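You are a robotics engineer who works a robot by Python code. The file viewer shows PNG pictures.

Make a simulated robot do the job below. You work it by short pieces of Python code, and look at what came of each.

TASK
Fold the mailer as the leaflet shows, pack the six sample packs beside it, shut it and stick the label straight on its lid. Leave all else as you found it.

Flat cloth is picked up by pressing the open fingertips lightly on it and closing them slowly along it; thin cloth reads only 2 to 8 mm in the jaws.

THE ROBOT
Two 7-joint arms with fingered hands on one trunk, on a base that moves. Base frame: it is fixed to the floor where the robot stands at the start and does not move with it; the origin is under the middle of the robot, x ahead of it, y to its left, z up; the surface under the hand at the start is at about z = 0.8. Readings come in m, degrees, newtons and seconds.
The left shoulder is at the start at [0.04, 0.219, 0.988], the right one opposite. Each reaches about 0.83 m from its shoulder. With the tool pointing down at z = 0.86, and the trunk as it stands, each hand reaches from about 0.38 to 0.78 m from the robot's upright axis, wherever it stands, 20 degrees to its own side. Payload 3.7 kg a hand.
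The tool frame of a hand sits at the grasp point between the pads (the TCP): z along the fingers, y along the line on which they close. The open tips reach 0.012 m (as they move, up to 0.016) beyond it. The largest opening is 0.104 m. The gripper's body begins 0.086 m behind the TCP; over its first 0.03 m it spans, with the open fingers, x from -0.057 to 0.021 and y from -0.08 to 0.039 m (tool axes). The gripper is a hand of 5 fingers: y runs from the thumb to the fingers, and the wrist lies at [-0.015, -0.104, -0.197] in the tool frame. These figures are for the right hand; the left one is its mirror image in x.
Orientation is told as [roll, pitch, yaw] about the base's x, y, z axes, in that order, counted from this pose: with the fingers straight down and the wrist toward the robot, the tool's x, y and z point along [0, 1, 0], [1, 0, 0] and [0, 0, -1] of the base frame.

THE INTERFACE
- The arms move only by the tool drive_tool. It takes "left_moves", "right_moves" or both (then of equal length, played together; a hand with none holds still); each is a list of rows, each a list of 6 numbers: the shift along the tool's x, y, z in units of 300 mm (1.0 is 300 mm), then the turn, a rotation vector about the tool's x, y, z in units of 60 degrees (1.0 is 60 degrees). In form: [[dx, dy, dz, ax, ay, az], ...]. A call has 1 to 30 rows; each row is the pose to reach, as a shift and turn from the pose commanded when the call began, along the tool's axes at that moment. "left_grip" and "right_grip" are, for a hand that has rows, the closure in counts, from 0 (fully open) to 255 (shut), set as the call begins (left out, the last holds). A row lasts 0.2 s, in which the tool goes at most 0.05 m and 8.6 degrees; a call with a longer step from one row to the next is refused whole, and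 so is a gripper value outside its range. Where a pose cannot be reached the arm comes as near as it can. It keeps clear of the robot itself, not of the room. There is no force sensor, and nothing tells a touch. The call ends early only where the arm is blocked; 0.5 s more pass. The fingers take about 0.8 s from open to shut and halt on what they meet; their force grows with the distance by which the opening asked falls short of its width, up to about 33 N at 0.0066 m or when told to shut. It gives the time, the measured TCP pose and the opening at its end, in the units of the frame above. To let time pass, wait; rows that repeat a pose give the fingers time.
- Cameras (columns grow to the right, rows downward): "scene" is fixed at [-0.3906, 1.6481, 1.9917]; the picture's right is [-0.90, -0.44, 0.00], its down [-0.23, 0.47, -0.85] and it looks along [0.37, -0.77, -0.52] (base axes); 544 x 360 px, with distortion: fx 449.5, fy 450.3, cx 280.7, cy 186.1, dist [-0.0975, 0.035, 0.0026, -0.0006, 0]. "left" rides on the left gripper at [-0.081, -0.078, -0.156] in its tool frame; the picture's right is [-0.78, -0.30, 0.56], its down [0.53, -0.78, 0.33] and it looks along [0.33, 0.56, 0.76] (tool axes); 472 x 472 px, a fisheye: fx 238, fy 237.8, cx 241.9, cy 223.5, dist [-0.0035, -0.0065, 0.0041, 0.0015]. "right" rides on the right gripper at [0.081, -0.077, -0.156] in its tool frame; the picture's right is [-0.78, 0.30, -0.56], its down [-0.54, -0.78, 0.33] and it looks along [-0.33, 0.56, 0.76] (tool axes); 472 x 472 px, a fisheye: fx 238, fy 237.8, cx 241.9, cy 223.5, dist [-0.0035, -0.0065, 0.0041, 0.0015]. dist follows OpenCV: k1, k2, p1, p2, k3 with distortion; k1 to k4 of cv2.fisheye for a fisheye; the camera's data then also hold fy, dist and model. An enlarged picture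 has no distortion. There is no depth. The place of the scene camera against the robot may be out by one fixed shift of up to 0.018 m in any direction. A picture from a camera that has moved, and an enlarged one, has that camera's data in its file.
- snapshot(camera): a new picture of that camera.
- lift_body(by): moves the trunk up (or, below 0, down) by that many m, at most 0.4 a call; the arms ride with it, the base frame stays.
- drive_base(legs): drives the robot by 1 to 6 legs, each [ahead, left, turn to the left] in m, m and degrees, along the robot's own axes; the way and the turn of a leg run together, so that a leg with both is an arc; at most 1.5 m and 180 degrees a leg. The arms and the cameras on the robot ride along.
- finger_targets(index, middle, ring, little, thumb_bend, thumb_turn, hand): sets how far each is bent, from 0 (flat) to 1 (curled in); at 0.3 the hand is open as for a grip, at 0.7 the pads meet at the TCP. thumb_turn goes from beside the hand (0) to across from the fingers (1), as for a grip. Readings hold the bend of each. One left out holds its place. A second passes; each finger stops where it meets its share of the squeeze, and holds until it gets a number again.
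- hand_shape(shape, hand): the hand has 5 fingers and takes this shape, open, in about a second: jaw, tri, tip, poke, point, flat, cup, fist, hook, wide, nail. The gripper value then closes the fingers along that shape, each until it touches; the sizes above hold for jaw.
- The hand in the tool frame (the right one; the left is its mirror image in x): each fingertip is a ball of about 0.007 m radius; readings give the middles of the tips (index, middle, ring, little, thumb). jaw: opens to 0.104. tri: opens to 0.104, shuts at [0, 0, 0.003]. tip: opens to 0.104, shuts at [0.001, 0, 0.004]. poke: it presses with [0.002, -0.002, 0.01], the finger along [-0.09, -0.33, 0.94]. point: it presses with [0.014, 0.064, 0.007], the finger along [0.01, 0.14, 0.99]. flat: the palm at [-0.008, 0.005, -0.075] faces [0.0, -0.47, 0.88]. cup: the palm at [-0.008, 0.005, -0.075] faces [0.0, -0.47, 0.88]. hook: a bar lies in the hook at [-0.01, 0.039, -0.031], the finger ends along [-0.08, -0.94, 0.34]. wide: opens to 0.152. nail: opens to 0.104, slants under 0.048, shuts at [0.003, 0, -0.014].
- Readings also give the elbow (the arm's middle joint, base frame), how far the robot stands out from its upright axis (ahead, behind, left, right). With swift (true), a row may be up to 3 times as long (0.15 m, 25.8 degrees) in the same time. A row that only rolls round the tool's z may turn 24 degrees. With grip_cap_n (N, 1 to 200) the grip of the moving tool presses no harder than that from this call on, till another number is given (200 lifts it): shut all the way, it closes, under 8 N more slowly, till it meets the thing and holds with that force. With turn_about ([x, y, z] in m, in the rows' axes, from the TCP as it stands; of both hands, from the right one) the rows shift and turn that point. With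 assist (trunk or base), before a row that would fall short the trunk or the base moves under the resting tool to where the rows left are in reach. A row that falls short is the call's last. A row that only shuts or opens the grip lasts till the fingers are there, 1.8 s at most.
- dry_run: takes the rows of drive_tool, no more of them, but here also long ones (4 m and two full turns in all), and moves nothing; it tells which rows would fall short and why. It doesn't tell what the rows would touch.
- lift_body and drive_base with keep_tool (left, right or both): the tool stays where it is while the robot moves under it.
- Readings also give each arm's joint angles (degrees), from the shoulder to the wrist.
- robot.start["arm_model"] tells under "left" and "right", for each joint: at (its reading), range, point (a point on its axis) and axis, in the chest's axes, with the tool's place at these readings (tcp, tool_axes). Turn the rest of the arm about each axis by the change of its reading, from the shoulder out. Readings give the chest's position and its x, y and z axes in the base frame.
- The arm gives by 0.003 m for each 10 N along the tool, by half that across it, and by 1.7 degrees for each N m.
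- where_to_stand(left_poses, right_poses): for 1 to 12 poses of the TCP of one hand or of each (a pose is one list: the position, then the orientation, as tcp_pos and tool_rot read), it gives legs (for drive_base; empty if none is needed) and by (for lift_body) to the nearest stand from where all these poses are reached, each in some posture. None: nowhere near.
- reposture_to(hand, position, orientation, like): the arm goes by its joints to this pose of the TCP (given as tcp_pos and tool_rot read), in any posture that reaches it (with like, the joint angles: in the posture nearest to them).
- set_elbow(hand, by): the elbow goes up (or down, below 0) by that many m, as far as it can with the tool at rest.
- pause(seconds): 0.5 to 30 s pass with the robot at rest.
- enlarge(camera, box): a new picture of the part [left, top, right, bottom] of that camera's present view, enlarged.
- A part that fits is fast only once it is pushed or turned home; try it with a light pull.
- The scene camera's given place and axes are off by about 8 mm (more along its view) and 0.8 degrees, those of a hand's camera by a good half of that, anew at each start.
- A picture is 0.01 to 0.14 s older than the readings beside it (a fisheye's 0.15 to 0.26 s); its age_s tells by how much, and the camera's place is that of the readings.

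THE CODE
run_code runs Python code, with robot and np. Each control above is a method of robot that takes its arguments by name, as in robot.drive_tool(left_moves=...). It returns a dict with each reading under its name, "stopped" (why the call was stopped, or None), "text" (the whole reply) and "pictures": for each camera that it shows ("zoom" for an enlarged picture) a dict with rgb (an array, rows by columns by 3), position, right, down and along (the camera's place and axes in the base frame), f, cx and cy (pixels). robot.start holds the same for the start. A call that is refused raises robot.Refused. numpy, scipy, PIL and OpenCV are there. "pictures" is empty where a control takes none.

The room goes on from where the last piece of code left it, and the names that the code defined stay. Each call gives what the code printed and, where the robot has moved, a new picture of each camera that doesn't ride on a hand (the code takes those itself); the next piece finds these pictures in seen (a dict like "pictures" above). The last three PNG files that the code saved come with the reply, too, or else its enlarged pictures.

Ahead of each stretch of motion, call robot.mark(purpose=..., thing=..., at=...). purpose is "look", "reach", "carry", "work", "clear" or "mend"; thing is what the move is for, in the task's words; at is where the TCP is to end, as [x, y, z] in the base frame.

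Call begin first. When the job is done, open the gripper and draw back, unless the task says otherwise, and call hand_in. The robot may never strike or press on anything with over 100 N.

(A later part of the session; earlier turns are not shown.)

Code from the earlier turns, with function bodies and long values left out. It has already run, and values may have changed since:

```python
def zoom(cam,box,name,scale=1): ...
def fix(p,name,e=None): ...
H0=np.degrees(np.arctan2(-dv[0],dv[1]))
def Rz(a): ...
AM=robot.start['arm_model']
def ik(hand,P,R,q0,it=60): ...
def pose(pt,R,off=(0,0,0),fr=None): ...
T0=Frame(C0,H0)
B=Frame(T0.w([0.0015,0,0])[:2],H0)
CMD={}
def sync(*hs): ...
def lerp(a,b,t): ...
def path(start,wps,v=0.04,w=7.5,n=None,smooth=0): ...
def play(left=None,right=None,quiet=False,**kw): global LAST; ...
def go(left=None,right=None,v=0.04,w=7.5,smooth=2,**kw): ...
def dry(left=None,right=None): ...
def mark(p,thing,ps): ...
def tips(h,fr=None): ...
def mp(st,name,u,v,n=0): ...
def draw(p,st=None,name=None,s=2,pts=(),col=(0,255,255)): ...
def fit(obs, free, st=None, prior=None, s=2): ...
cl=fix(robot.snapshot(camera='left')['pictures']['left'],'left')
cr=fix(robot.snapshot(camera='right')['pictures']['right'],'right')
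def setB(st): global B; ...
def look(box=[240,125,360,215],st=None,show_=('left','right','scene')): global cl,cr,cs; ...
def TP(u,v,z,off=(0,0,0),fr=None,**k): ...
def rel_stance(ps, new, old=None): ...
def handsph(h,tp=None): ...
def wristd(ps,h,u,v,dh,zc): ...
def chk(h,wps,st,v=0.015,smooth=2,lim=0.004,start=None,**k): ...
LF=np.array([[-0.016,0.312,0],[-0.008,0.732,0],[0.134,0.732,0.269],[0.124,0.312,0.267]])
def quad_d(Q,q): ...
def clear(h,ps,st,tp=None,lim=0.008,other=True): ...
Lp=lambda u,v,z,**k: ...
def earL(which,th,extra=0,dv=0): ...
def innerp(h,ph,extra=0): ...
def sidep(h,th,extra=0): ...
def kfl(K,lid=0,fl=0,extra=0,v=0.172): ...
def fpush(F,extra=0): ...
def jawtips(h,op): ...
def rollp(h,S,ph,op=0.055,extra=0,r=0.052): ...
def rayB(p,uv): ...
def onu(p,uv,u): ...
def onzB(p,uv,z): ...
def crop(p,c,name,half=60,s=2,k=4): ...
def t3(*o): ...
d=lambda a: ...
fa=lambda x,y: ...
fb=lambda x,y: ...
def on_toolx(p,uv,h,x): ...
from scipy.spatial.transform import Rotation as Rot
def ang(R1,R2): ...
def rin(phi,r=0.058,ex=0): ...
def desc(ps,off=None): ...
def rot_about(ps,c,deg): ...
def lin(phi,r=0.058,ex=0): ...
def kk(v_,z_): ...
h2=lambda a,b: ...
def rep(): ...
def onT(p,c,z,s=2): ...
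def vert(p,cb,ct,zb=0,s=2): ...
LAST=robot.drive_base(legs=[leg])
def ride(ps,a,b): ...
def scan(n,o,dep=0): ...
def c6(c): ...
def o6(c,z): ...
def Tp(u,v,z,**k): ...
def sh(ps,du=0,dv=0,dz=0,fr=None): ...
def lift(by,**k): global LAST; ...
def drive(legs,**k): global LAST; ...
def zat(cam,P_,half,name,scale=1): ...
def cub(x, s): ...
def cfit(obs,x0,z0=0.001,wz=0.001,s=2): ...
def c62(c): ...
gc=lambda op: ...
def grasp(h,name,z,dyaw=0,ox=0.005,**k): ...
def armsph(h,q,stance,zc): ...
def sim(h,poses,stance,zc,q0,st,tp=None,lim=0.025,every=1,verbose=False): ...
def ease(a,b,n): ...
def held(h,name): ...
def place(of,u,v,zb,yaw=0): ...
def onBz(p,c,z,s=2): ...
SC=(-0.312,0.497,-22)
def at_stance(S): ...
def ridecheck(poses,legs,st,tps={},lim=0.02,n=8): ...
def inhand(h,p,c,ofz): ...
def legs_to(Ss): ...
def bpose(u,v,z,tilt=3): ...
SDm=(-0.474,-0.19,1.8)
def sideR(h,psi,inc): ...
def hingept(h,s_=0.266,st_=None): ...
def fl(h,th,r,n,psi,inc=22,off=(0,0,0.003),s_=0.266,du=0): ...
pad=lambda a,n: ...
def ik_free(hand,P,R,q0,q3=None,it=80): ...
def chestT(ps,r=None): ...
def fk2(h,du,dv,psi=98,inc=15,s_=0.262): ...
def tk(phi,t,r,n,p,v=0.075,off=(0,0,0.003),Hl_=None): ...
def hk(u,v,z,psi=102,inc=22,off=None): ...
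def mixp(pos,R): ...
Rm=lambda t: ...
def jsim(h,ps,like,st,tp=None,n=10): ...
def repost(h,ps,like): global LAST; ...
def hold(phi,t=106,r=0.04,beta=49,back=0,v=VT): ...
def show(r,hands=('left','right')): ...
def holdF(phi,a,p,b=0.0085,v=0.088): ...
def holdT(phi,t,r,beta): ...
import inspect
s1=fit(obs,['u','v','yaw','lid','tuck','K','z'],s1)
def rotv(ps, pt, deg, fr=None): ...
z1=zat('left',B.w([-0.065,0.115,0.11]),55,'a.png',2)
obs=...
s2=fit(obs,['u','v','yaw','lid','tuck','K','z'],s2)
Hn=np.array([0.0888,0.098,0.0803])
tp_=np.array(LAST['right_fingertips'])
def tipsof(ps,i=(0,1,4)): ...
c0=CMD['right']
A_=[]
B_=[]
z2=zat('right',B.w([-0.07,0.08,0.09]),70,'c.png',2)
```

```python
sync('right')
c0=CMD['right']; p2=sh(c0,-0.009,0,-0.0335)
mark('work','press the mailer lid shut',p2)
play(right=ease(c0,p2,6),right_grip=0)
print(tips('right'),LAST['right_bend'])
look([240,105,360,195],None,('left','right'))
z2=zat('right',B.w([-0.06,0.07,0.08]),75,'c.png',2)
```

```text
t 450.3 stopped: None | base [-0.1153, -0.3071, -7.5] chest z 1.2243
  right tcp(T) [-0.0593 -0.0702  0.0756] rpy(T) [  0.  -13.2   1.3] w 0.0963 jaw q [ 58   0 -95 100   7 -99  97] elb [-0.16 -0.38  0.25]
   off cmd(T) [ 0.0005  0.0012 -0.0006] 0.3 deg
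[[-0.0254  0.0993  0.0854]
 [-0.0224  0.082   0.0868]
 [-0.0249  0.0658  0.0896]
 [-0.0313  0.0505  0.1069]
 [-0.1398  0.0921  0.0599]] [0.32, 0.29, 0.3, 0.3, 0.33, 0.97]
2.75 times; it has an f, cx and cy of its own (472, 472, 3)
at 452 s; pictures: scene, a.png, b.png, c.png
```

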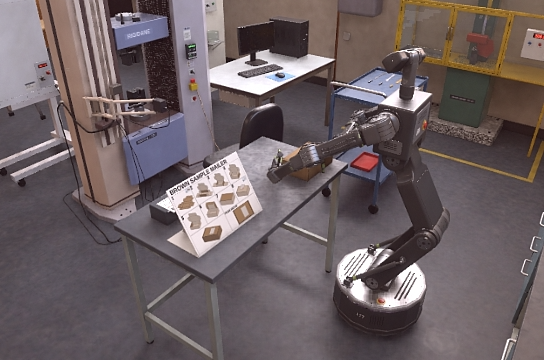

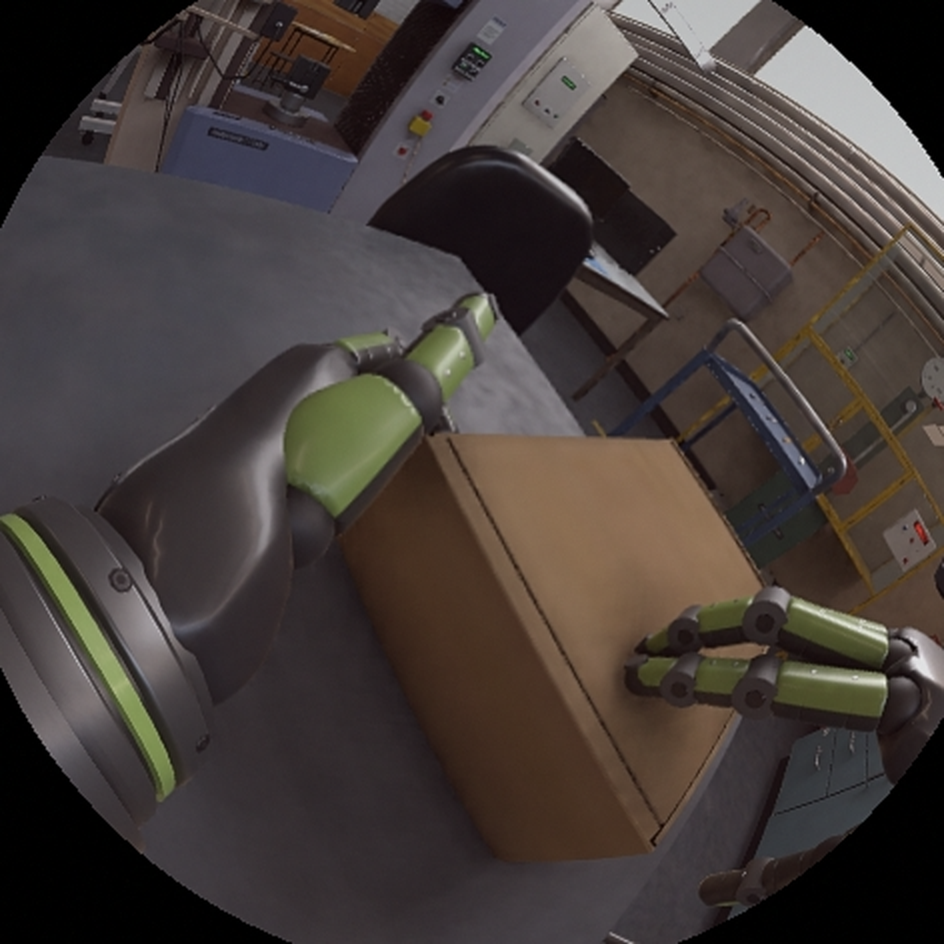

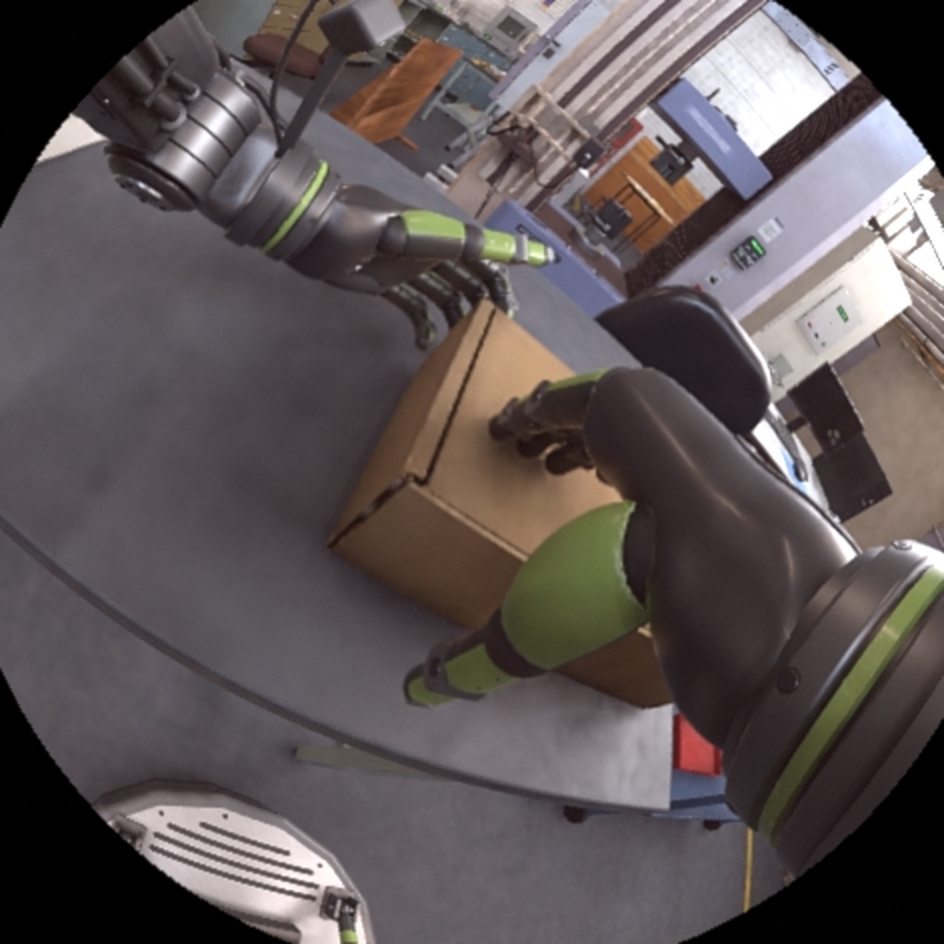

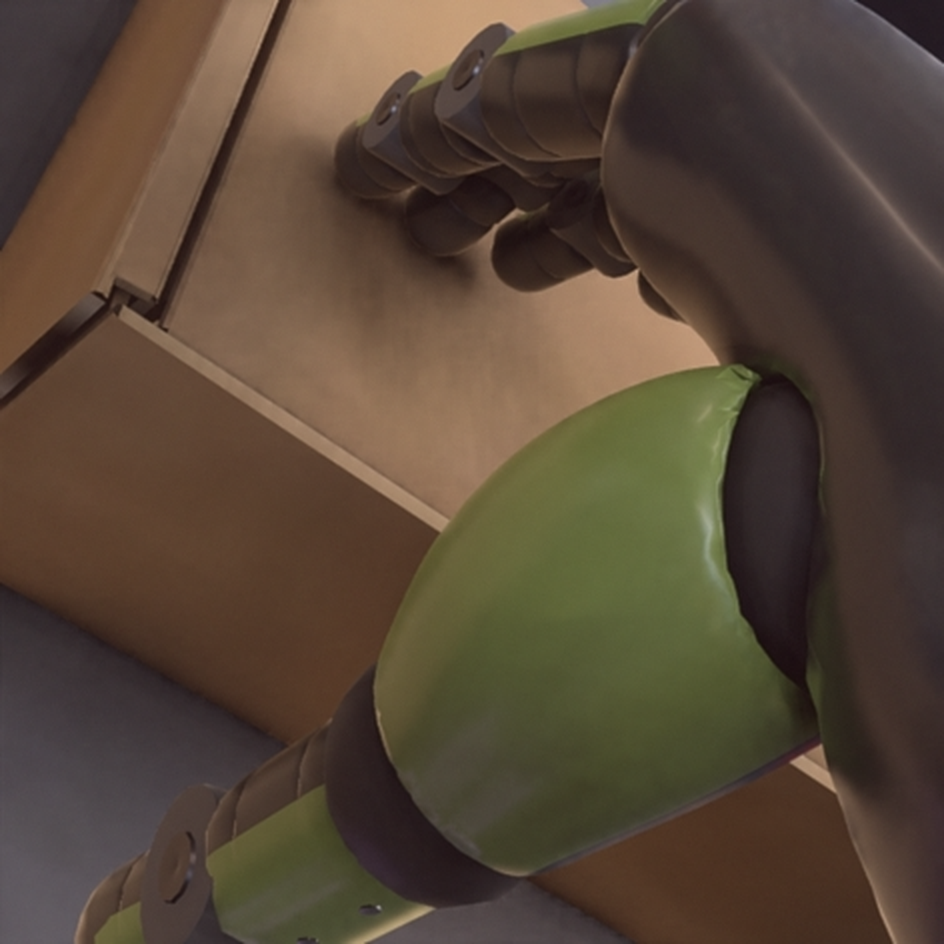

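```python
zl=zoom('scene',[165,148,270,262],'a.png',2)
zd=fix(zoom('scene',[135,180,200,235],'b.png',2),'scene')
z1=zat('left',B.w([-0.06,0.10,0.08]),55,'c.png',2)
```

```text
3.13 times; it has an f, cx and cy of its own (358, 544, 3)
6.46 times; it has an f, cx and cy of its own (358, 544, 3)
1.76 times; it has an f, cx and cy of its own (472, 472, 3)
at 456 s; pictures: a.png, b.png, c.png
```

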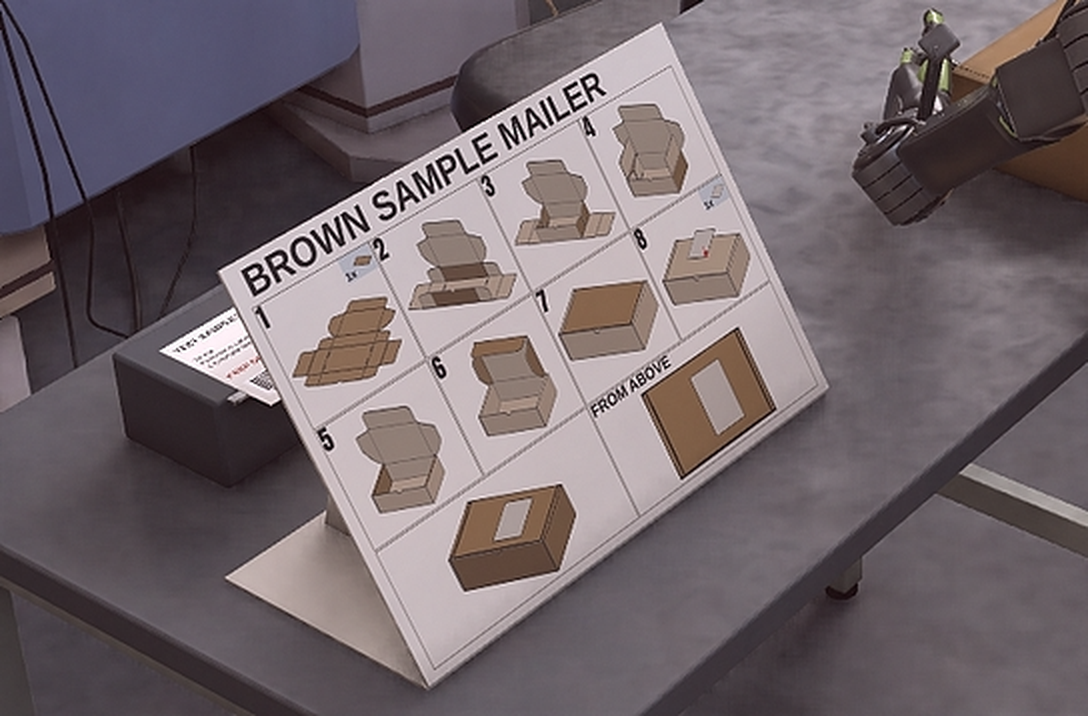

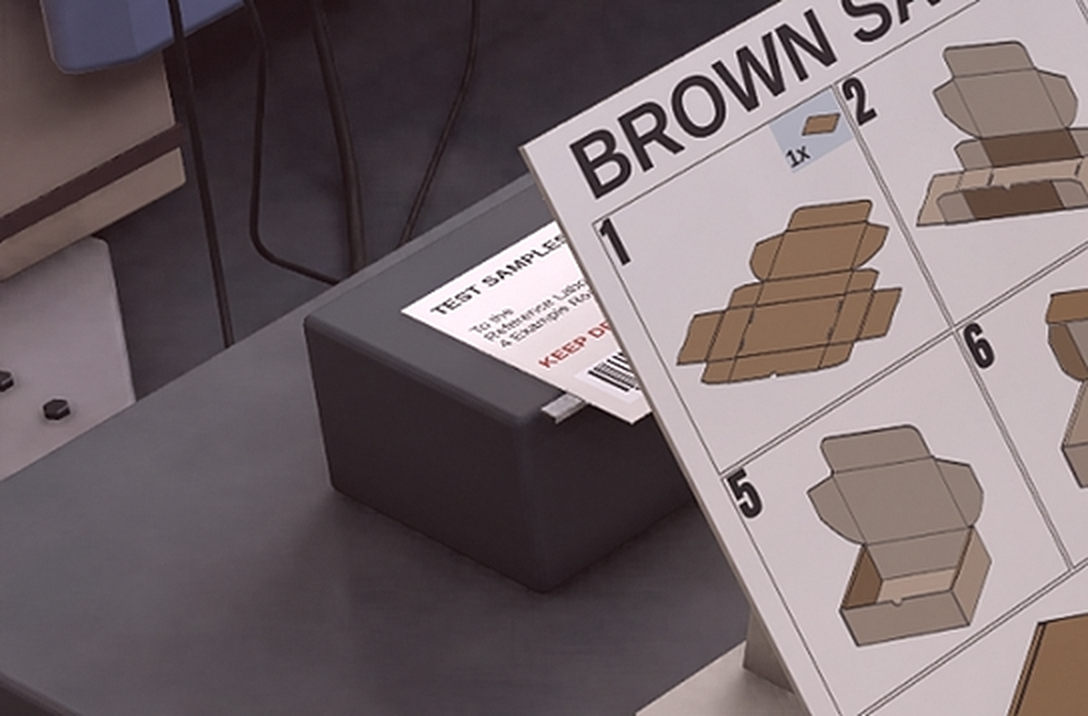

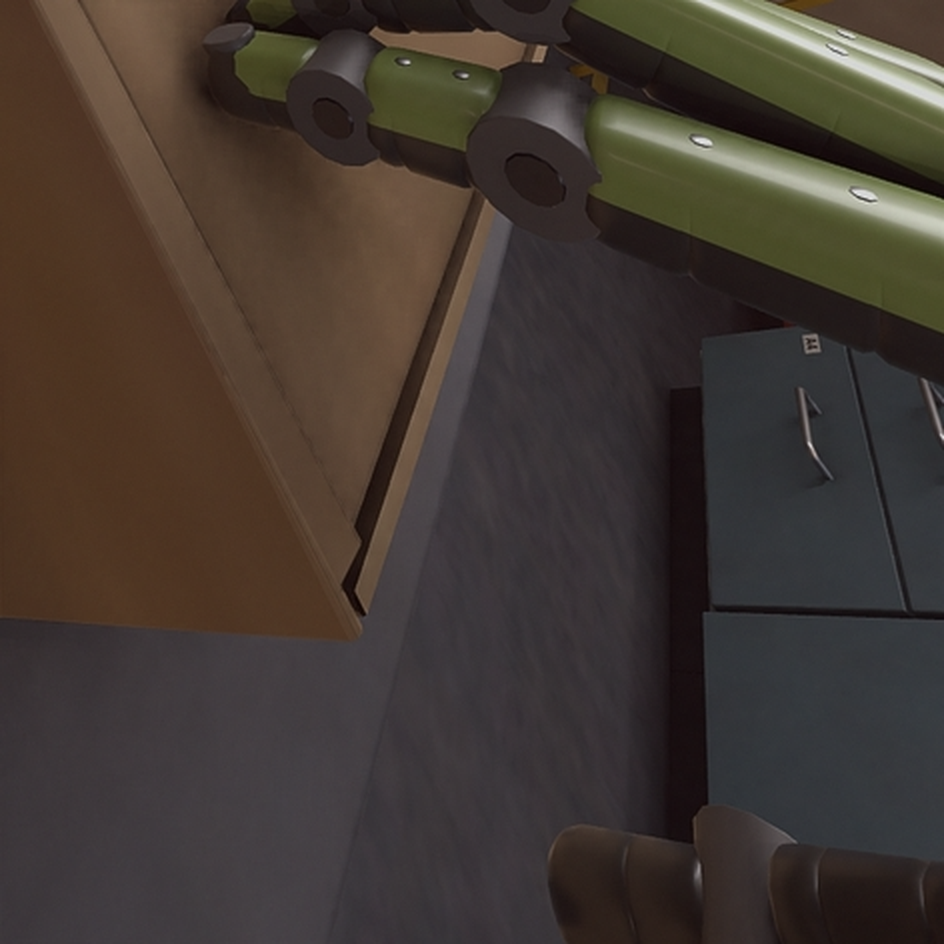

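```python
def labR(psi,dip=0,rho=0,fr=None):
    fr=fr or T0; p,i=np.radians([psi,dip])
    z=np.array([np.cos(i)*np.cos(p),-np.cos(i)*np.sin(p),-np.sin(i)]); x=np.array([-np.sin(p),-np.cos(p),0]); y=np.cross(z,x)
    return fr.R@Rot.from_euler('y',rho,degrees=True).as_matrix()@np.column_stack([x,y,z])
print(T0.R.T@labR(90))
st3=dict(s2); st3.update(lid=88.8,tuck=90,z=0)
def sols(h,ps,stance,zc,n=24,seed=0):
    rng=np.random.default_rng(seed); o=T0.w([stance[0],stance[1],0]); o[2]=zc; Rc=Rz(H0+stance[2]); rg=np.array(AM[h]['range']); out=[]
    for i in range(n):
        q,ep,er,pts=ik(h,Rc.T@(ps[0]-o),Rc.T@ps[1],rng.uniform(rg[:,0]*.8,rg[:,1]*.8),it=80)
        if ep<0.001 and er<0.5 and not any(np.abs(q-s[0]).max()<25 for s in out):
            X,r,nm,pts=armsph(h,q,stance,zc); d_=quad_d(LF,T0.l(X))-r
            out.append((q,T0.l(pts[3]),d_.min(),np.minimum(q-rg[:,0],rg[:,1]-q).min(),(T0.l(X)[:,2]-r).min()))
    for s in out: print('  ',s[0].round().astype(int),'elb',s[1].round(2),'leaf %.3f margin %.0f table %.3f'%s[2:])
    return out
for psi in (72,85):
  for zc in (1.225,1.1):
    ps=pose([0.228,0.622,0.0755],labR(psi))
    print(psi,zc,round(wristd(ps,'left',*SC,zc),3)); sols('left',ps,SC,zc)
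print('place')
for S_ in (SDm,):
  for psi in (72,):
    ps=pose([-0.035,0.022,0.125],labR(psi,0,25,B),fr=B)
    print(round(wristd(ps,'left',*S_,1.225),3)); sols('left',ps,S_,1.225)
```

```text
[[-1.  0.  0.]
 [-0.  0. -1.]
 [ 0. -1.  0.]]
72 1.225 0.44
   [-10  48   3  96 -86  55 -64] elb [-0.12  0.91  0.21] leaf 0.040 margin 48 table 0.132
   [  1  71 -29  96 -56  31 -76] elb [-0.06  0.95  0.31] leaf 0.043 margin 48 table 0.132
   [ 27  78 -65  96 -33  24 -92] elb [-0.03  0.95  0.35] leaf 0.043 margin 48 table 0.132
   [ -1  70 -26  96 121 -32 106] elb [-0.07  0.95  0.3 ] leaf 0.043 margin 43 table 0.132
   [ -8  37  13  96  84 -67 116] elb [-0.13  0.87  0.17] leaf 0.035 margin 48 table 0.103
   [  83    1  131   96  -55 -100   20] elb [0.1  0.59 0.37] leaf -0.044 margin 15 table 0.132
72 1.1 0.385
   [-12  61  12 110 -81  57 -47] elb [-0.1   0.95  0.15] leaf 0.043 margin 34 table 0.081
   [ 28  91 -51 110 -45  29 -67] elb [-0.06  0.98  0.29] leaf 0.043 margin 34 table 0.132
   [-19  94  -7 110 -37  26 -74] elb [-0.05  0.97  0.31] leaf 0.043 margin 34 table 0.132
   [ 107    1  129  110  107   97 -161] elb [0.1  0.59 0.38] leaf -0.041 margin 11 table 0.132
   [ 54  90 -77 110 -46  29 -67] elb [-0.06  0.98  0.29] leaf 0.043 margin 34 table 0.132
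   [ 40  90 -63 110 134 -29 113] elb [-0.06  0.98  0.29] leaf 0.043 margin 30 table 0.132
   [ -9  55  15 110  94 -65 134] elb [-0.1   0.93  0.12] leaf 0.043 margin 34 table 0.050
   [109   4 132 110 -76 -93  18] elb [0.1  0.61 0.39] leaf -0.044 margin 15 table 0.132
85 1.225 0.478
   [  1  54  -9  85 -73  62 -80] elb [-0.07  0.92  0.24] leaf 0.063 margin 53 table 0.132
   [ 33  73 -66  85 -35  42 -98] elb [-0.02  0.94  0.34] leaf 0.068 margin 59 table 0.132
   [  1  52  -6  85 105 -64 101] elb [-0.08  0.91  0.23] leaf 0.062 margin 51 table 0.132
   [  82    4  130   85  -66 -101   17] elb [0.11 0.61 0.37] leaf -0.028 margin 14 table 0.132
85 1.1 0.428
   [  0  69  -3  99 -64  62 -66] elb [-0.06  0.95  0.18] leaf 0.072 margin 45 table 0.116
   [ -43  106    8   99   -8   39 -104] elb [-0.01  0.94  0.35] leaf 0.069 margin 23 table 0.132
   [ 30  84 -48  99 -44  48 -78] elb [-0.04  0.97  0.26] leaf 0.072 margin 45 table 0.132
   [ 108    7  132   99   94   96 -163] elb [0.11 0.62 0.38] leaf -0.027 margin 9 table 0.132
   [ 54  86 -74  99 -40  46 -81] elb [-0.04  0.96  0.28] leaf 0.072 margin 45 table 0.132
   [  0  62   4  99 108 -69 118] elb [-0.07  0.94  0.15] leaf 0.071 margin 45 table 0.083
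   [ 13  82 -27  99 131 -51 106] elb [-0.05  0.97  0.25] leaf 0.072 margin 33 table 0.132
   [107   6 131  99 -86 -96  17] elb [0.11 0.62 0.38] leaf -0.028 margin 16 table 0.132
place
0.439
   [ 45  40 -58  96 -83  61 -26] elb [-0.26  0.23  0.25] leaf 0.239 margin 48 table 0.183
   [ 62  45 -83  96 -67  47 -31] elb [-0.24  0.25  0.31] leaf 0.236 margin 48 table 0.203
   [ 33  32 -38  96  86 -75 154] elb [-0.28  0.19  0.2 ] leaf 0.245 margin 18 table 0.132
at 456 s; pictures: none, as the robot has not moved
```

```python
st=dict(st3); setB(st)
tpc=jawtips('left',0.0)
C_,r_,nm_=handsph('left',tpc)
for psi in (75,82,90):
  for dip in (15,20,25,30):
    # label frame: pinch 0.018 inside the left edge, right edge on the lid
    Rr=Rot.from_euler('x',dip,degrees=True).as_matrix()@T0.R.T@labR(psi)
    X=C_@Rr.T+np.array([0,0.055*np.cos(np.radians(dip)),0.055*np.sin(np.radians(dip))])
    d_=X[:,2]-r_; print(psi,dip,'clear %.1f'%(d_.min()*1000),nm_[d_.argmin()],C_[d_.argmin()].round(3),end=' | ')
  print()
def layR(psi,dip,yaw=0): return B.R@Rz(yaw)@Rot.from_euler('x',dip,degrees=True).as_matrix()@T0.R.T@labR(psi)
print('place'); PL_=pose([-0.0465,0.013,0.105],layR(82,26),fr=B); sols('left',PL_,SDm,1.225)
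for yw in (50,70,85):
    print('pin',yw); sols('right',TP(0,-0.028,0.09,off=(-0.011,0.059,0.004),yaw=yw,pitch=0),SDm,1.225,n=8)
RLc=pose([0.215,0.70,0.36],labR(82,10)); print('ride'); sols('left',RLc,SC,1.225)
RL0=rel_stance(RLc,SC); print(T0.l(RL0[0]))
```

```text
75 15 clear -27.3 f1 [ 0.01   0.04  -0.025] | 75 20 clear -19.9 f1 [ 0.01   0.04  -0.025] | 75 25 clear -12.4 f1 [ 0.01   0.04  -0.025] | 75 30 clear -5.2 f1 [ 0.011  0.036 -0.017] | 
82 15 clear -26.8 f1 [ 0.01   0.04  -0.025] | 82 20 clear -19.2 f1 [ 0.01   0.04  -0.025] | 82 25 clear -11.6 f1 [ 0.01   0.04  -0.025] | 82 30 clear -4.3 f1 [ 0.011  0.036 -0.017] | 
90 15 clear -26.4 f1 [ 0.01   0.04  -0.025] | 90 20 clear -18.7 f1 [ 0.01   0.04  -0.025] | 90 25 clear -10.9 f1 [ 0.01   0.04  -0.025] | 90 30 clear -3.5 f1 [ 0.011  0.036 -0.017] | 
place
   [  58   39  -74  103 -106   65  -28] elb [-0.23  0.22  0.29] leaf 0.261 margin 41 table 0.221
   [ 36  27 -42 103  59 -86 142] elb [-0.27  0.17  0.2 ] leaf 0.272 margin 29 table 0.129
pin 50
   [  21    6  -21  109 -152   90  164] elb [-0.3  -0.43  0.14] leaf 0.603 margin 8 table 0.068
   [  83   38 -107  109 -127   41 -139] elb [-0.16 -0.58  0.39] leaf 0.603 margin 33 table 0.243
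pin 70
   [  35   23  -35   99 -124   80  154] elb [-0.24 -0.51  0.19] leaf 0.619 margin 18 table 0.121
pin 85
   [ 61  35 -72  88 -91  60 141] elb [-0.18 -0.57  0.3 ] leaf 0.621 margin 31 table 0.232
ride
   [-15  80  39 101 -62  87 -48] elb [-0.07  0.98  0.38] leaf 0.210 margin 28 table 0.310
   [ 26 107 -27 101 -37  66 -66] elb [-0.1   0.98  0.51] leaf 0.222 margin 40 table 0.390
   [ 141   10  122  101   62   88 -146] elb [0.02 0.68 0.66] leaf 0.222 margin 25 table 0.436
   [ 81  96 -68 101 -52  77 -55] elb [-0.09  0.99  0.43] leaf 0.220 margin 38 table 0.364
   [-14  80  38 101 118 -87 132] elb [-0.07  0.98  0.38] leaf 0.210 margin 28 table 0.309
   [ 74  96 -62 101 129 -76 125] elb [-0.09  0.99  0.44] leaf 0.220 margin 35 table 0.369
[-0.0738  0.2081  0.36  ]
at 456 s; pictures: none, as the robot has not moved
```

```python
for psi,dip,P_ in ((65,0,[0.19,0.70,0.365]),(55,0,[0.19,0.72,0.365]),(60,-10,[0.20,0.72,0.365])):
    print(psi,dip); sols('left',pose(P_,labR(psi,dip)),SC,1.225,n=14)
RLc=pose([0.20,0.72,0.365],labR(60,-5)); RL0=rel_stance(RLc,SC)
sync()
c0=CMD['left']
L1=sh(c0,0.022,0.03,0.03)
L2=(sh(c0,0.0,0.10,0.15)[0],lerp(c0,RL0,0.3)[1])
pp=path(c0,[L1,L2,RL0],v=0.04,w=7.5,smooth=2); print(len(pp),ang(c0[1],RL0[1]))
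x_,y_,h_=LAST['robot x, y, heading']; stn=(*T0.l([x_,y_,0])[:2],h_-H0); print(stn)
q=sim('left',pp,stn,1.225,LAST['left_joint angles'],st,verbose=True)
dry(left=pp)
```

```text
65 0
   [-23  62  55 119 -73  81 -28] elb [-0.12  0.97  0.3 ] leaf 0.195 margin 25 table 0.228
   [ 71 113 -68 119 -45  49 -49] elb [-0.17  1.    0.46] leaf 0.198 margin 25 table 0.377
   [ 46 119 -53 119 -27  42 -64] elb [-0.17  0.99  0.53] leaf 0.198 margin 25 table 0.397
   [ 145    9  118  119   76   87 -150] elb [0.01 0.68 0.67] leaf 0.198 margin 22 table 0.421
55 0
   [-25  58  61 124 -80  81 -19] elb [-0.14  0.97  0.28] leaf 0.202 margin 20 table 0.212
   [-28  59  62 124 101 -79 160] elb [-0.14  0.97  0.29] leaf 0.203 margin 12 table 0.221
   [ 69 119 -67 124 -49  42 -40] elb [-0.2   1.    0.48] leaf 0.205 margin 20 table 0.382
   [ 143    7  113  124   83   87 -149] elb [0.01 0.67 0.67] leaf 0.205 margin 20 table 0.421
60 -10
   [-22  54  56 119 -74  76 -32] elb [-0.15  0.95  0.26] leaf 0.187 margin 25 table 0.188
   [   5  139  -52  119 -131  -48   45] elb [-0.12  0.9   0.65] leaf 0.189 margin 8 table 0.386
   [ 57 119 -68 119 -17  36 -77] elb [-0.19  0.99  0.5 ] leaf 0.189 margin 25 table 0.386
   [ 98 115 -93 119 133 -46 129] elb [-0.19  1.    0.41] leaf 0.189 margin 25 table 0.338
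   [ 82 116 -83 119 -38  42 -58] elb [-0.19  1.    0.44] leaf 0.189 margin 25 table 0.371
17 114.1374164004537
(np.float64(-0.47397723296865074), np.float64(-0.19036746494845067), np.float64(1.8121143537017428))
0 [ 0.097 -0.035  0.082] [  62   32 -101   41   12   55  137] err 0.000 0.0 elb [-0.2   0.19  0.29] []
1 [ 0.099 -0.014  0.112] [  65   38 -103   49   15   52  143] err 0.000 0.0 elb [-0.21  0.22  0.31] []
2 [0.095 0.002 0.138] [  69   44 -108   58   20   48  147] err 0.000 0.0 elb [-0.22  0.25  0.33] []
3 [0.091 0.016 0.163] [  74   49 -112   66   25   44  151] err 0.000 0.0 elb [-0.24  0.27  0.36] []
4 [0.081 0.032 0.183] [  79   54 -116   73   29   41  154] err 0.000 0.0 elb [-0.25  0.28  0.38] []
5 [0.071 0.047 0.202] [  84   59 -121   80   32   38  159] err 0.000 0.0 elb [-0.27  0.3   0.39] []
6 [0.058 0.062 0.219] [  90   64 -125   87   33   34  164] err 0.000 0.0 elb [-0.3   0.31  0.41] []
7 [0.045 0.078 0.235] [  97   68 -131   93   33   31  170] err 0.000 0.0 elb [-0.32  0.33  0.43] []
8 [0.03  0.094 0.25 ] [ 113   71 -146   98   39   30  171] err 0.010 2.9 elb [-0.34  0.33  0.45] []
9 [0.015 0.109 0.266] [ 126   78 -146  105   28   24  171] err 0.078 23.8 elb [-0.38  0.34  0.45] []
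10 [-0.     0.125  0.28 ] [ 136   88 -146  109   -6   18  171] err 0.068 61.8 elb [-0.43  0.35  0.43] []
11 [-0.016  0.141  0.295] [  85   92 -104  106  -15   26  171] err 0.046 67.4 elb [-0.44  0.35  0.42] []
12 [-0.032  0.157  0.309] [-19 128 -29 114  65  42 171] err 0.009 13.1 elb [-0.37  0.29  0.59] []
13 [-0.048  0.173  0.323] [-29 146 -40 117  81  65 171] err 0.012 11.1 elb [-0.31  0.22  0.64] []
14 [-0.064  0.189  0.337] [-26 146 -46 119  79  67 171] err 0.023 16.5 elb [-0.32  0.23  0.65] []
15 [-0.08   0.205  0.351] [-24 146 -52 121  77  69 171] err 0.038 21.3 elb [-0.33  0.23  0.65] []
16 [-0.096  0.22   0.365] [-24 146 -58 123  77  73 171] err 0.057 25.1 elb [-0.33  0.23  0.65] []
left hand would fall short: row 10, 11, 12, 13, 14, 15, 16, 17 (row 10: joint 3, 7 at its end (1 is at the shoulder); short by 0.027 m and 7.0 degrees; another posture of the arm reaches the last pose; with assist the robot looks for a place from which the rows are in reach)
left fingertips at the last pose, as now bent (base frame): [[0.32, 0.051, 1.133], [0.312, 0.033, 1.13], [0.295, 0.025, 1.135], [0.271, 0.024, 1.143], [0.334, 0.098, 1.115]]
at 458 s; pictures: scene
```

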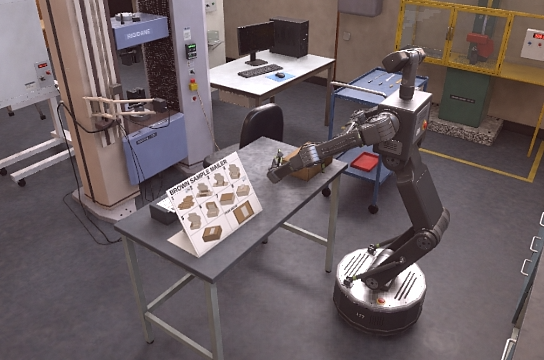

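```python
SC2=(-0.395,0.585,-20)
GR=pose([0.2285,0.620,0.0755],labR(82)); PG=sh(GR,-0.008,0.07,0.004,T0)
RLc=pose([0.245,0.69,0.355],labR(74,0)); RL0=rel_stance(RLc,SC2); print('ride at SDm',T0.l(RL0[0]))
tpo=jawtips('left',0.03)
print('ride'); ss=sols('left',RLc,SC2,1.225,n=30)
like=[10,55,-5,95,100,-80,125]
q=sim('left',[RLc],SC2,1.225,like,st,tp=tpo,verbose=True); qr=q.copy()
print('down'); q=sim('left',path(RLc,[sh(PG,0.02,0,0.12,T0),PG,GR],v=0.04,smooth=1),SC2,1.225,q,st,tp=tpo,verbose=True)
print('drive')
for t_ in np.linspace(0,1,9):
    S_=tuple(np.array(stn)*(1-t_)+np.array(SC2)*t_); p_=ride(RLc,at_stance(SC2),at_stance(S_))
    X,r_,nm_,pts=armsph('left',qr,S_,1.225); C_,r2,n2=handsph('left',tpo)
    print(round(t_,2),T0.l(p_[0]).round(2),'arm %.3f hand %.3f'%((quad_d(LF,T0.l(X))-r_).min(),(quad_d(LF,T0.l(p_[0]+C_@p_[1].T))-r2).min()))
print('place'); PL_=pose([-0.0465,0.009,0.112],layR(82,34),fr=B)
q=sim('left',path(RL0,[sh(PL_,0,0.02,0.08),PL_],v=0.04,smooth=1),stn,1.225,qr,st,tp=tpc,verbose=True)
print('right')
for yw in (50,70,85):
    q=sim('right',path(CMD['right'],[sh(CMD['right'],0,0,0.06),TP(0,-0.028,0.1,off=(-0.011,0.059,0.004),yaw=yw,pitch=0)])[-1:],stn,1.225,LAST['right_joint angles'],st,verbose=True)
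```

```text
ride at SDm [0.0812 0.1449 0.355 ]
ride
   [ 58  67 -39  87 -69  69 -42] elb [-0.07  1.01  0.36] leaf 0.190 margin 46 table 0.295
   [-38 121  20  87  -8  44 -79] elb [-0.08  0.99  0.55] leaf 0.193 margin 26 table 0.402
   [ 122   -1  125   87   95   95 -129] elb [-0.02  0.7   0.58] leaf 0.190 margin 20 table 0.411
   [ 82  73 -73  87 -56  60 -47] elb [-0.07  1.02  0.41] leaf 0.193 margin 55 table 0.345
   [ 55  65 -34  87 109 -71 139] elb [-0.07  1.    0.36] leaf 0.189 margin 33 table 0.287
   [121  -2 123  87 -83 -96  51] elb [-0.02  0.69  0.58] leaf 0.189 margin 19 table 0.411
   [-52 111  45  87 149 -48 118] elb [-0.08  1.01  0.49] leaf 0.193 margin 14 table 0.386
   [ -34  143   -9   87 -141  -51   70] elb [-0.07  0.91  0.62] leaf 0.193 margin 4 table 0.411
0 [0.245 0.69  0.355] [ 50  62 -25  87 103 -76 140] err 0.000 0.0 elb [-0.06  0.99  0.34] []
down
0 [0.244 0.69  0.318] [ 48  63 -30  86 107 -71 134] err 0.000 0.0 elb [-0.07  1.    0.33] []
1 [0.243 0.69  0.281] [ 44  62 -30  84 109 -69 127] err 0.000 0.0 elb [-0.07  1.    0.32] []
2 [0.242 0.69  0.243] [ 40  60 -28  81 108 -69 122] err 0.000 0.0 elb [-0.08  0.99  0.3 ] []
3 [0.239 0.69  0.206] [ 35  57 -26  78 107 -69 117] err 0.000 0.0 elb [-0.08  0.98  0.28] []
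4 [0.235 0.69  0.169] [ 31  53 -23  75 104 -70 112] err 0.000 0.0 elb [-0.09  0.97  0.26] []
5 [0.229 0.69  0.132] [ 27  50 -20  73 102 -69 108] err 0.000 0.0 elb [-0.1   0.96  0.24] []
6 [0.224 0.683 0.097] [ 25  46 -18  70  99 -69 104] err 0.000 0.0 elb [-0.1   0.95  0.22] []
7 [0.224 0.657 0.078] [ 25  41 -18  68  95 -67 104] err 0.000 0.0 elb [-0.1   0.93  0.21] []
8 [0.229 0.62  0.076] [ 28  37 -20  68  91 -66 107] err 0.000 0.0 elb [-0.09  0.91  0.2 ] []
drive
0.0 [0.08 0.14 0.36] arm 0.210 hand 0.134
0.12 [0.11 0.22 0.36] arm 0.190 hand 0.069
0.25 [0.13 0.28 0.36] arm 0.173 hand 0.032
0.38 [0.15 0.35 0.35] arm 0.160 hand 0.027
0.5 [0.17 0.42 0.36] arm 0.148 hand 0.032
0.62 [0.19 0.49 0.35] arm 0.136 hand 0.038
0.75 [0.21 0.56 0.36] arm 0.126 hand 0.046
0.88 [0.23 0.62 0.35] arm 0.143 hand 0.055
1.0 [0.25 0.69 0.36] arm 0.186 hand 0.066
place
0 [0.07  0.114 0.337] [ 55  65 -36  92 105 -72 140] err 0.000 0.0 elb [-0.32  0.32  0.35] []
1 [0.059 0.083 0.319] [ 59  65 -45  96 104 -69 142] err 0.000 0.0 elb [-0.32  0.32  0.36] []
2 [0.048 0.053 0.3  ] [ 64  65 -54 100 102 -68 143] err 0.000 0.0 elb [-0.31  0.32  0.37] []
3 [0.038 0.022 0.282] [ 69  63 -61 103 100 -67 146] err 0.000 0.0 elb [-0.3   0.31  0.37] []
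4 [ 0.027 -0.009  0.264] [ 72  60 -66 106  96 -68 149] err 0.000 0.0 elb [-0.28  0.3   0.38] []
5 [ 0.016 -0.04   0.246] [ 73  56 -70 108  92 -69 152] err 0.000 0.0 elb [-0.26  0.29  0.37] []
6 [ 0.005 -0.07   0.226] [ 73  51 -72 109  88 -71 155] err 0.000 0.0 elb [-0.24  0.27  0.37] []
7 [-0.004 -0.098  0.203] [ 70  46 -71 109  83 -75 157] err 0.000 0.0 elb [-0.22  0.25  0.35] []
8 [-0.013 -0.126  0.18 ] [ 66  39 -69 108  77 -80 158] err 0.000 0.0 elb [-0.21  0.23  0.33] []
9 [-0.017 -0.141  0.148] [ 58  35 -64 106  70 -83 156] err 0.000 0.0 elb [-0.21  0.2   0.29] []
10 [-0.017 -0.15   0.112] [ 48  30 -57 103  61 -86 152] err 0.000 0.0 elb [-0.23  0.18  0.24] ['lid~f1 3', 'tuck~f2 7']
right
0 [-0.018 -0.226  0.104] [ 69  40 -88 110  53 -52  30] err 0.000 0.0 elb [-0.18 -0.59  0.33] []
0 [-0.003 -0.239  0.104] [ 76  40 -93 100  82 -43  -9] err 0.000 0.0 elb [-0.18 -0.59  0.36] []
0 [ 0.012 -0.246  0.104] [ 75  37 -90  89 101 -49 -40] err 0.000 0.0 elb [-0.17 -0.57  0.36] []
at 458 s; pictures: none, as the robot has not moved
```

```python
RLc=pose([0.245,0.69,0.375],labR(74,0)); RL0=rel_stance(RLc,SC2)
RR0=Tp(-0.075,-0.33,0.17,yaw=55)
ridecheck({'right':RR0},[SC2],st,lim=0.04)
sync()
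c0=CMD['left']; r0=CMD['right']
L1=sh(c0,0.02,0.025,0.025); L2=sh(c0,0.02,0.10,0.13)
R1=sh(r0,0,-0.005,0.07)
chk('left',[L1,L2],st,other=False); chk('right',[R1,RR0],st,other=False)
mark('clear','hands off the shut mailer',RR0)
go(left=[L1,L2],right=[R1,RR0],v=0.035)
look([240,105,360,195],None)
```

```text
(-0.395, 0.585, -20) 1.0 right [-0.076  0.307  0.17 ] []
0 [0.057 0.112 0.065] ['K~f2 3', 'lid~f0 4', 'eKL~f2 3', 'SL~f2 1']
t 461.1 stopped: None | base [-0.1153, -0.307, -7.5] chest z 1.2246
  left tcp(T) [0.105  0.0404 0.1876] rpy(T) [-74.    0.1 -13.1] w 0.0399 hook q [  80   44 -116   51   19   60  142] elb [-0.21  0.24  0.37]
  right tcp(T) [-0.0747 -0.3321  0.1693] rpy(T) [ 0.3  0.2 54.7] w 0.0961 jaw q [ 79  65 -89 127  73 -49  13] elb [-0.27 -0.68  0.39]
NOTE left joints allow a turn about the tool's z of: [30.0, -30.0]
   off cmd(T) [ 0.0014 -0.0011  0.0012] 0.1 deg
   off cmd(T) [ 0.0003 -0.0021 -0.0007] 0.5 deg
at 462 s; pictures: scene, a.png, b.png, c.png
```

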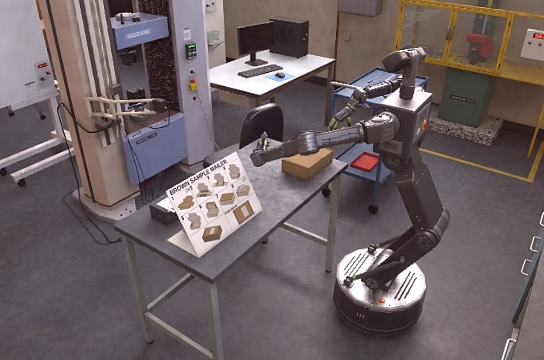

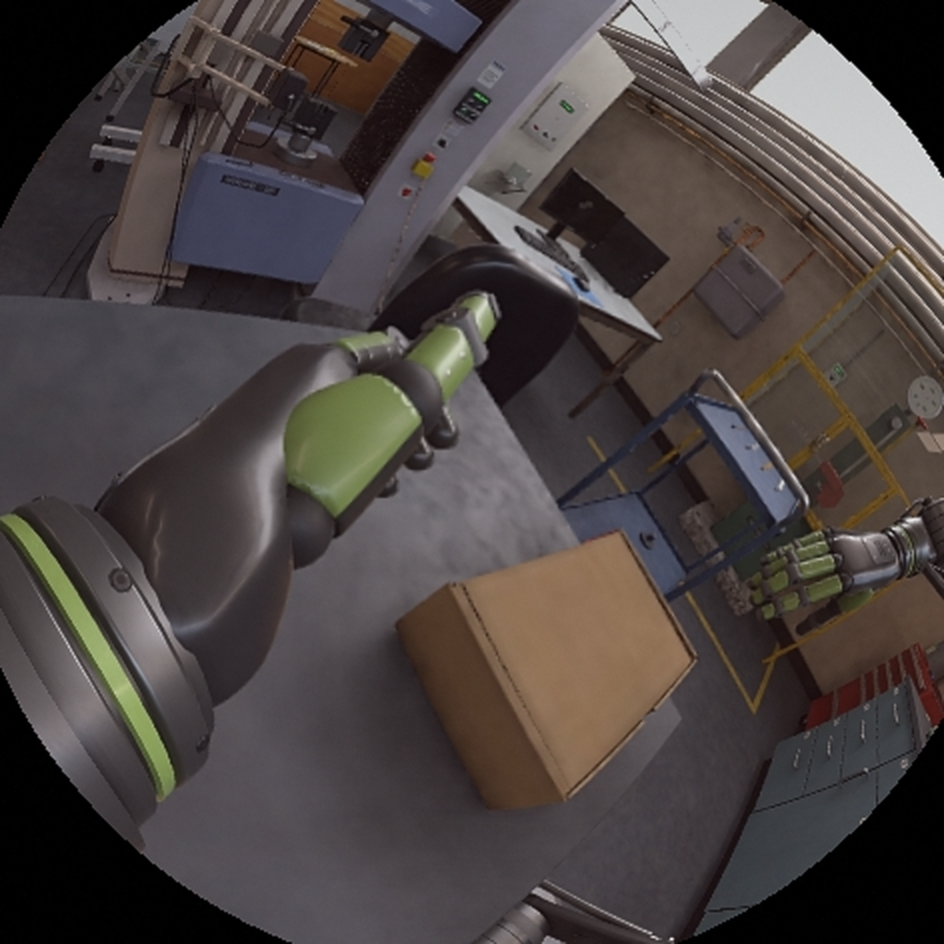

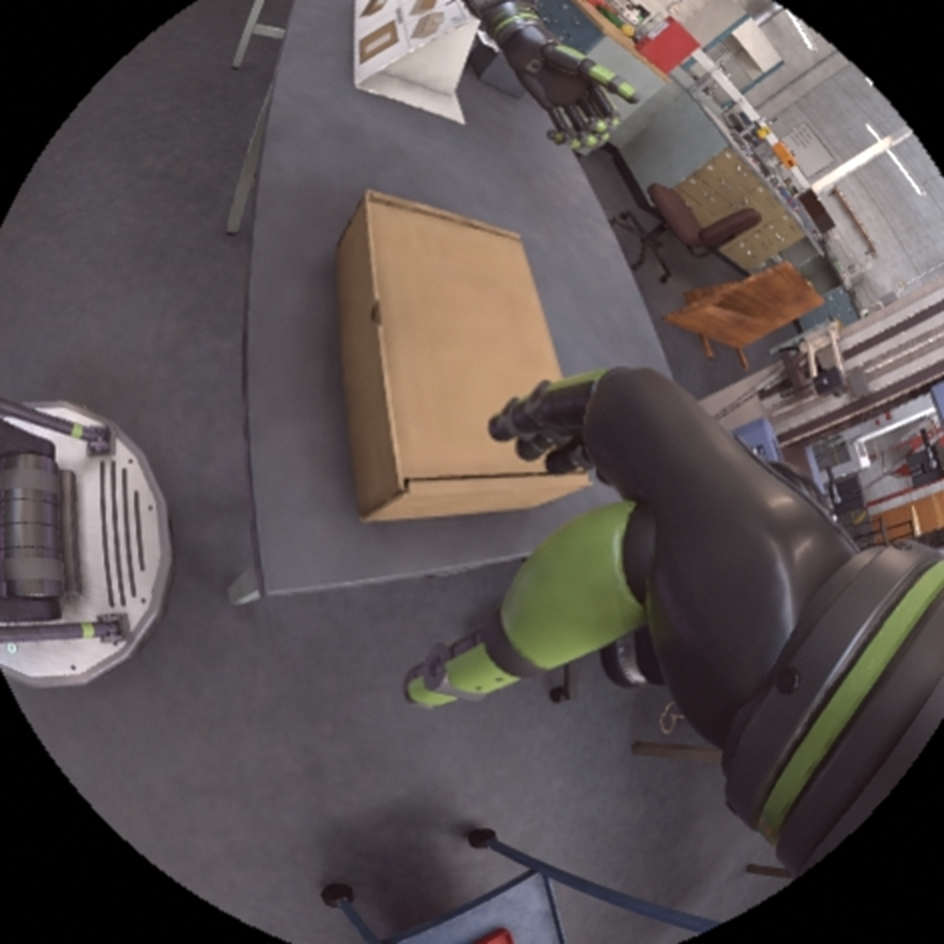

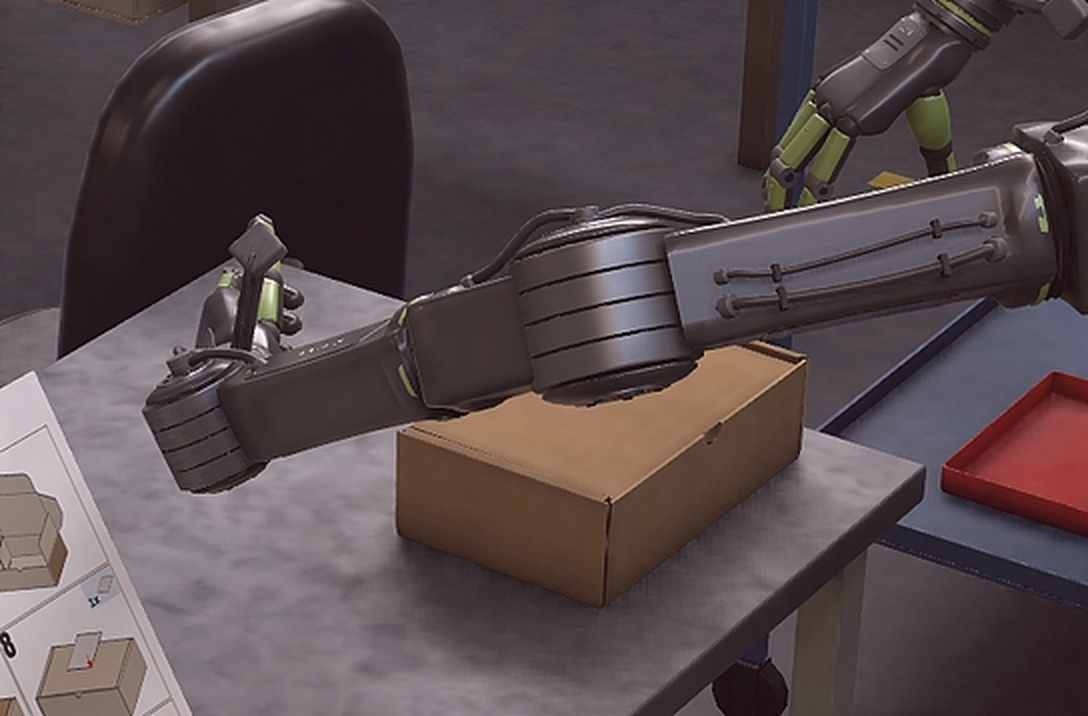

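```python
zl=zat('left',B.w([0,0.02,0.05]),85,'a.png',2); zr=zat('right',B.w([0,-0.02,0.07]),100,'b.png',2)
jsim('left',RL0,[55,65,-34,87,105,-73,139],st)
q0_=np.array(LAST['left_joint angles']); q1_=np.array([55,65,-34,87,105,-73,139.])
for t_ in np.linspace(0,1,6):
    X,r_,nm_,pts=armsph('left',q0_+(q1_-q0_)*t_,stn,1.225); print(round(t_,1),'leaf %.3f'%(quad_d(LF,T0.l(X))-r_).min(),T0.l(pts[5]).round(2))
```

```text
1.80 times; it has an f, cx and cy of its own (472, 472, 3)
1.91 times; it has an f, cx and cy of its own (472, 472, 3)
end [ 64.  69. -44.  88. 113. -69. 139.] 0.0
0.0 [0.072 0.203 0.186] []
0.1 [0.125 0.221 0.224] []
0.2 [0.166 0.255 0.257] []
0.3 [0.193 0.296 0.281] []
0.4 [0.205 0.334 0.294] []
0.5 [0.205 0.363 0.3  ] []
0.6 [0.194 0.376 0.304] []
0.7 [0.172 0.373 0.31 ] []
0.8 [0.141 0.357 0.324] []
0.9 [0.099 0.333 0.346] []
1.0 [0.046 0.306 0.375] []
0.0 leaf 0.028 [0.04 0.25 0.23]
0.2 leaf 0.046 [0.04 0.24 0.24]
0.4 leaf 0.064 [0.03 0.24 0.28]
0.6 leaf 0.089 [0.02 0.25 0.33]
0.8 leaf 0.138 [-0.01  0.27  0.39]
1.0 leaf 0.209 [-0.05  0.29  0.46]
at 464 s; pictures: a.png, b.png
```

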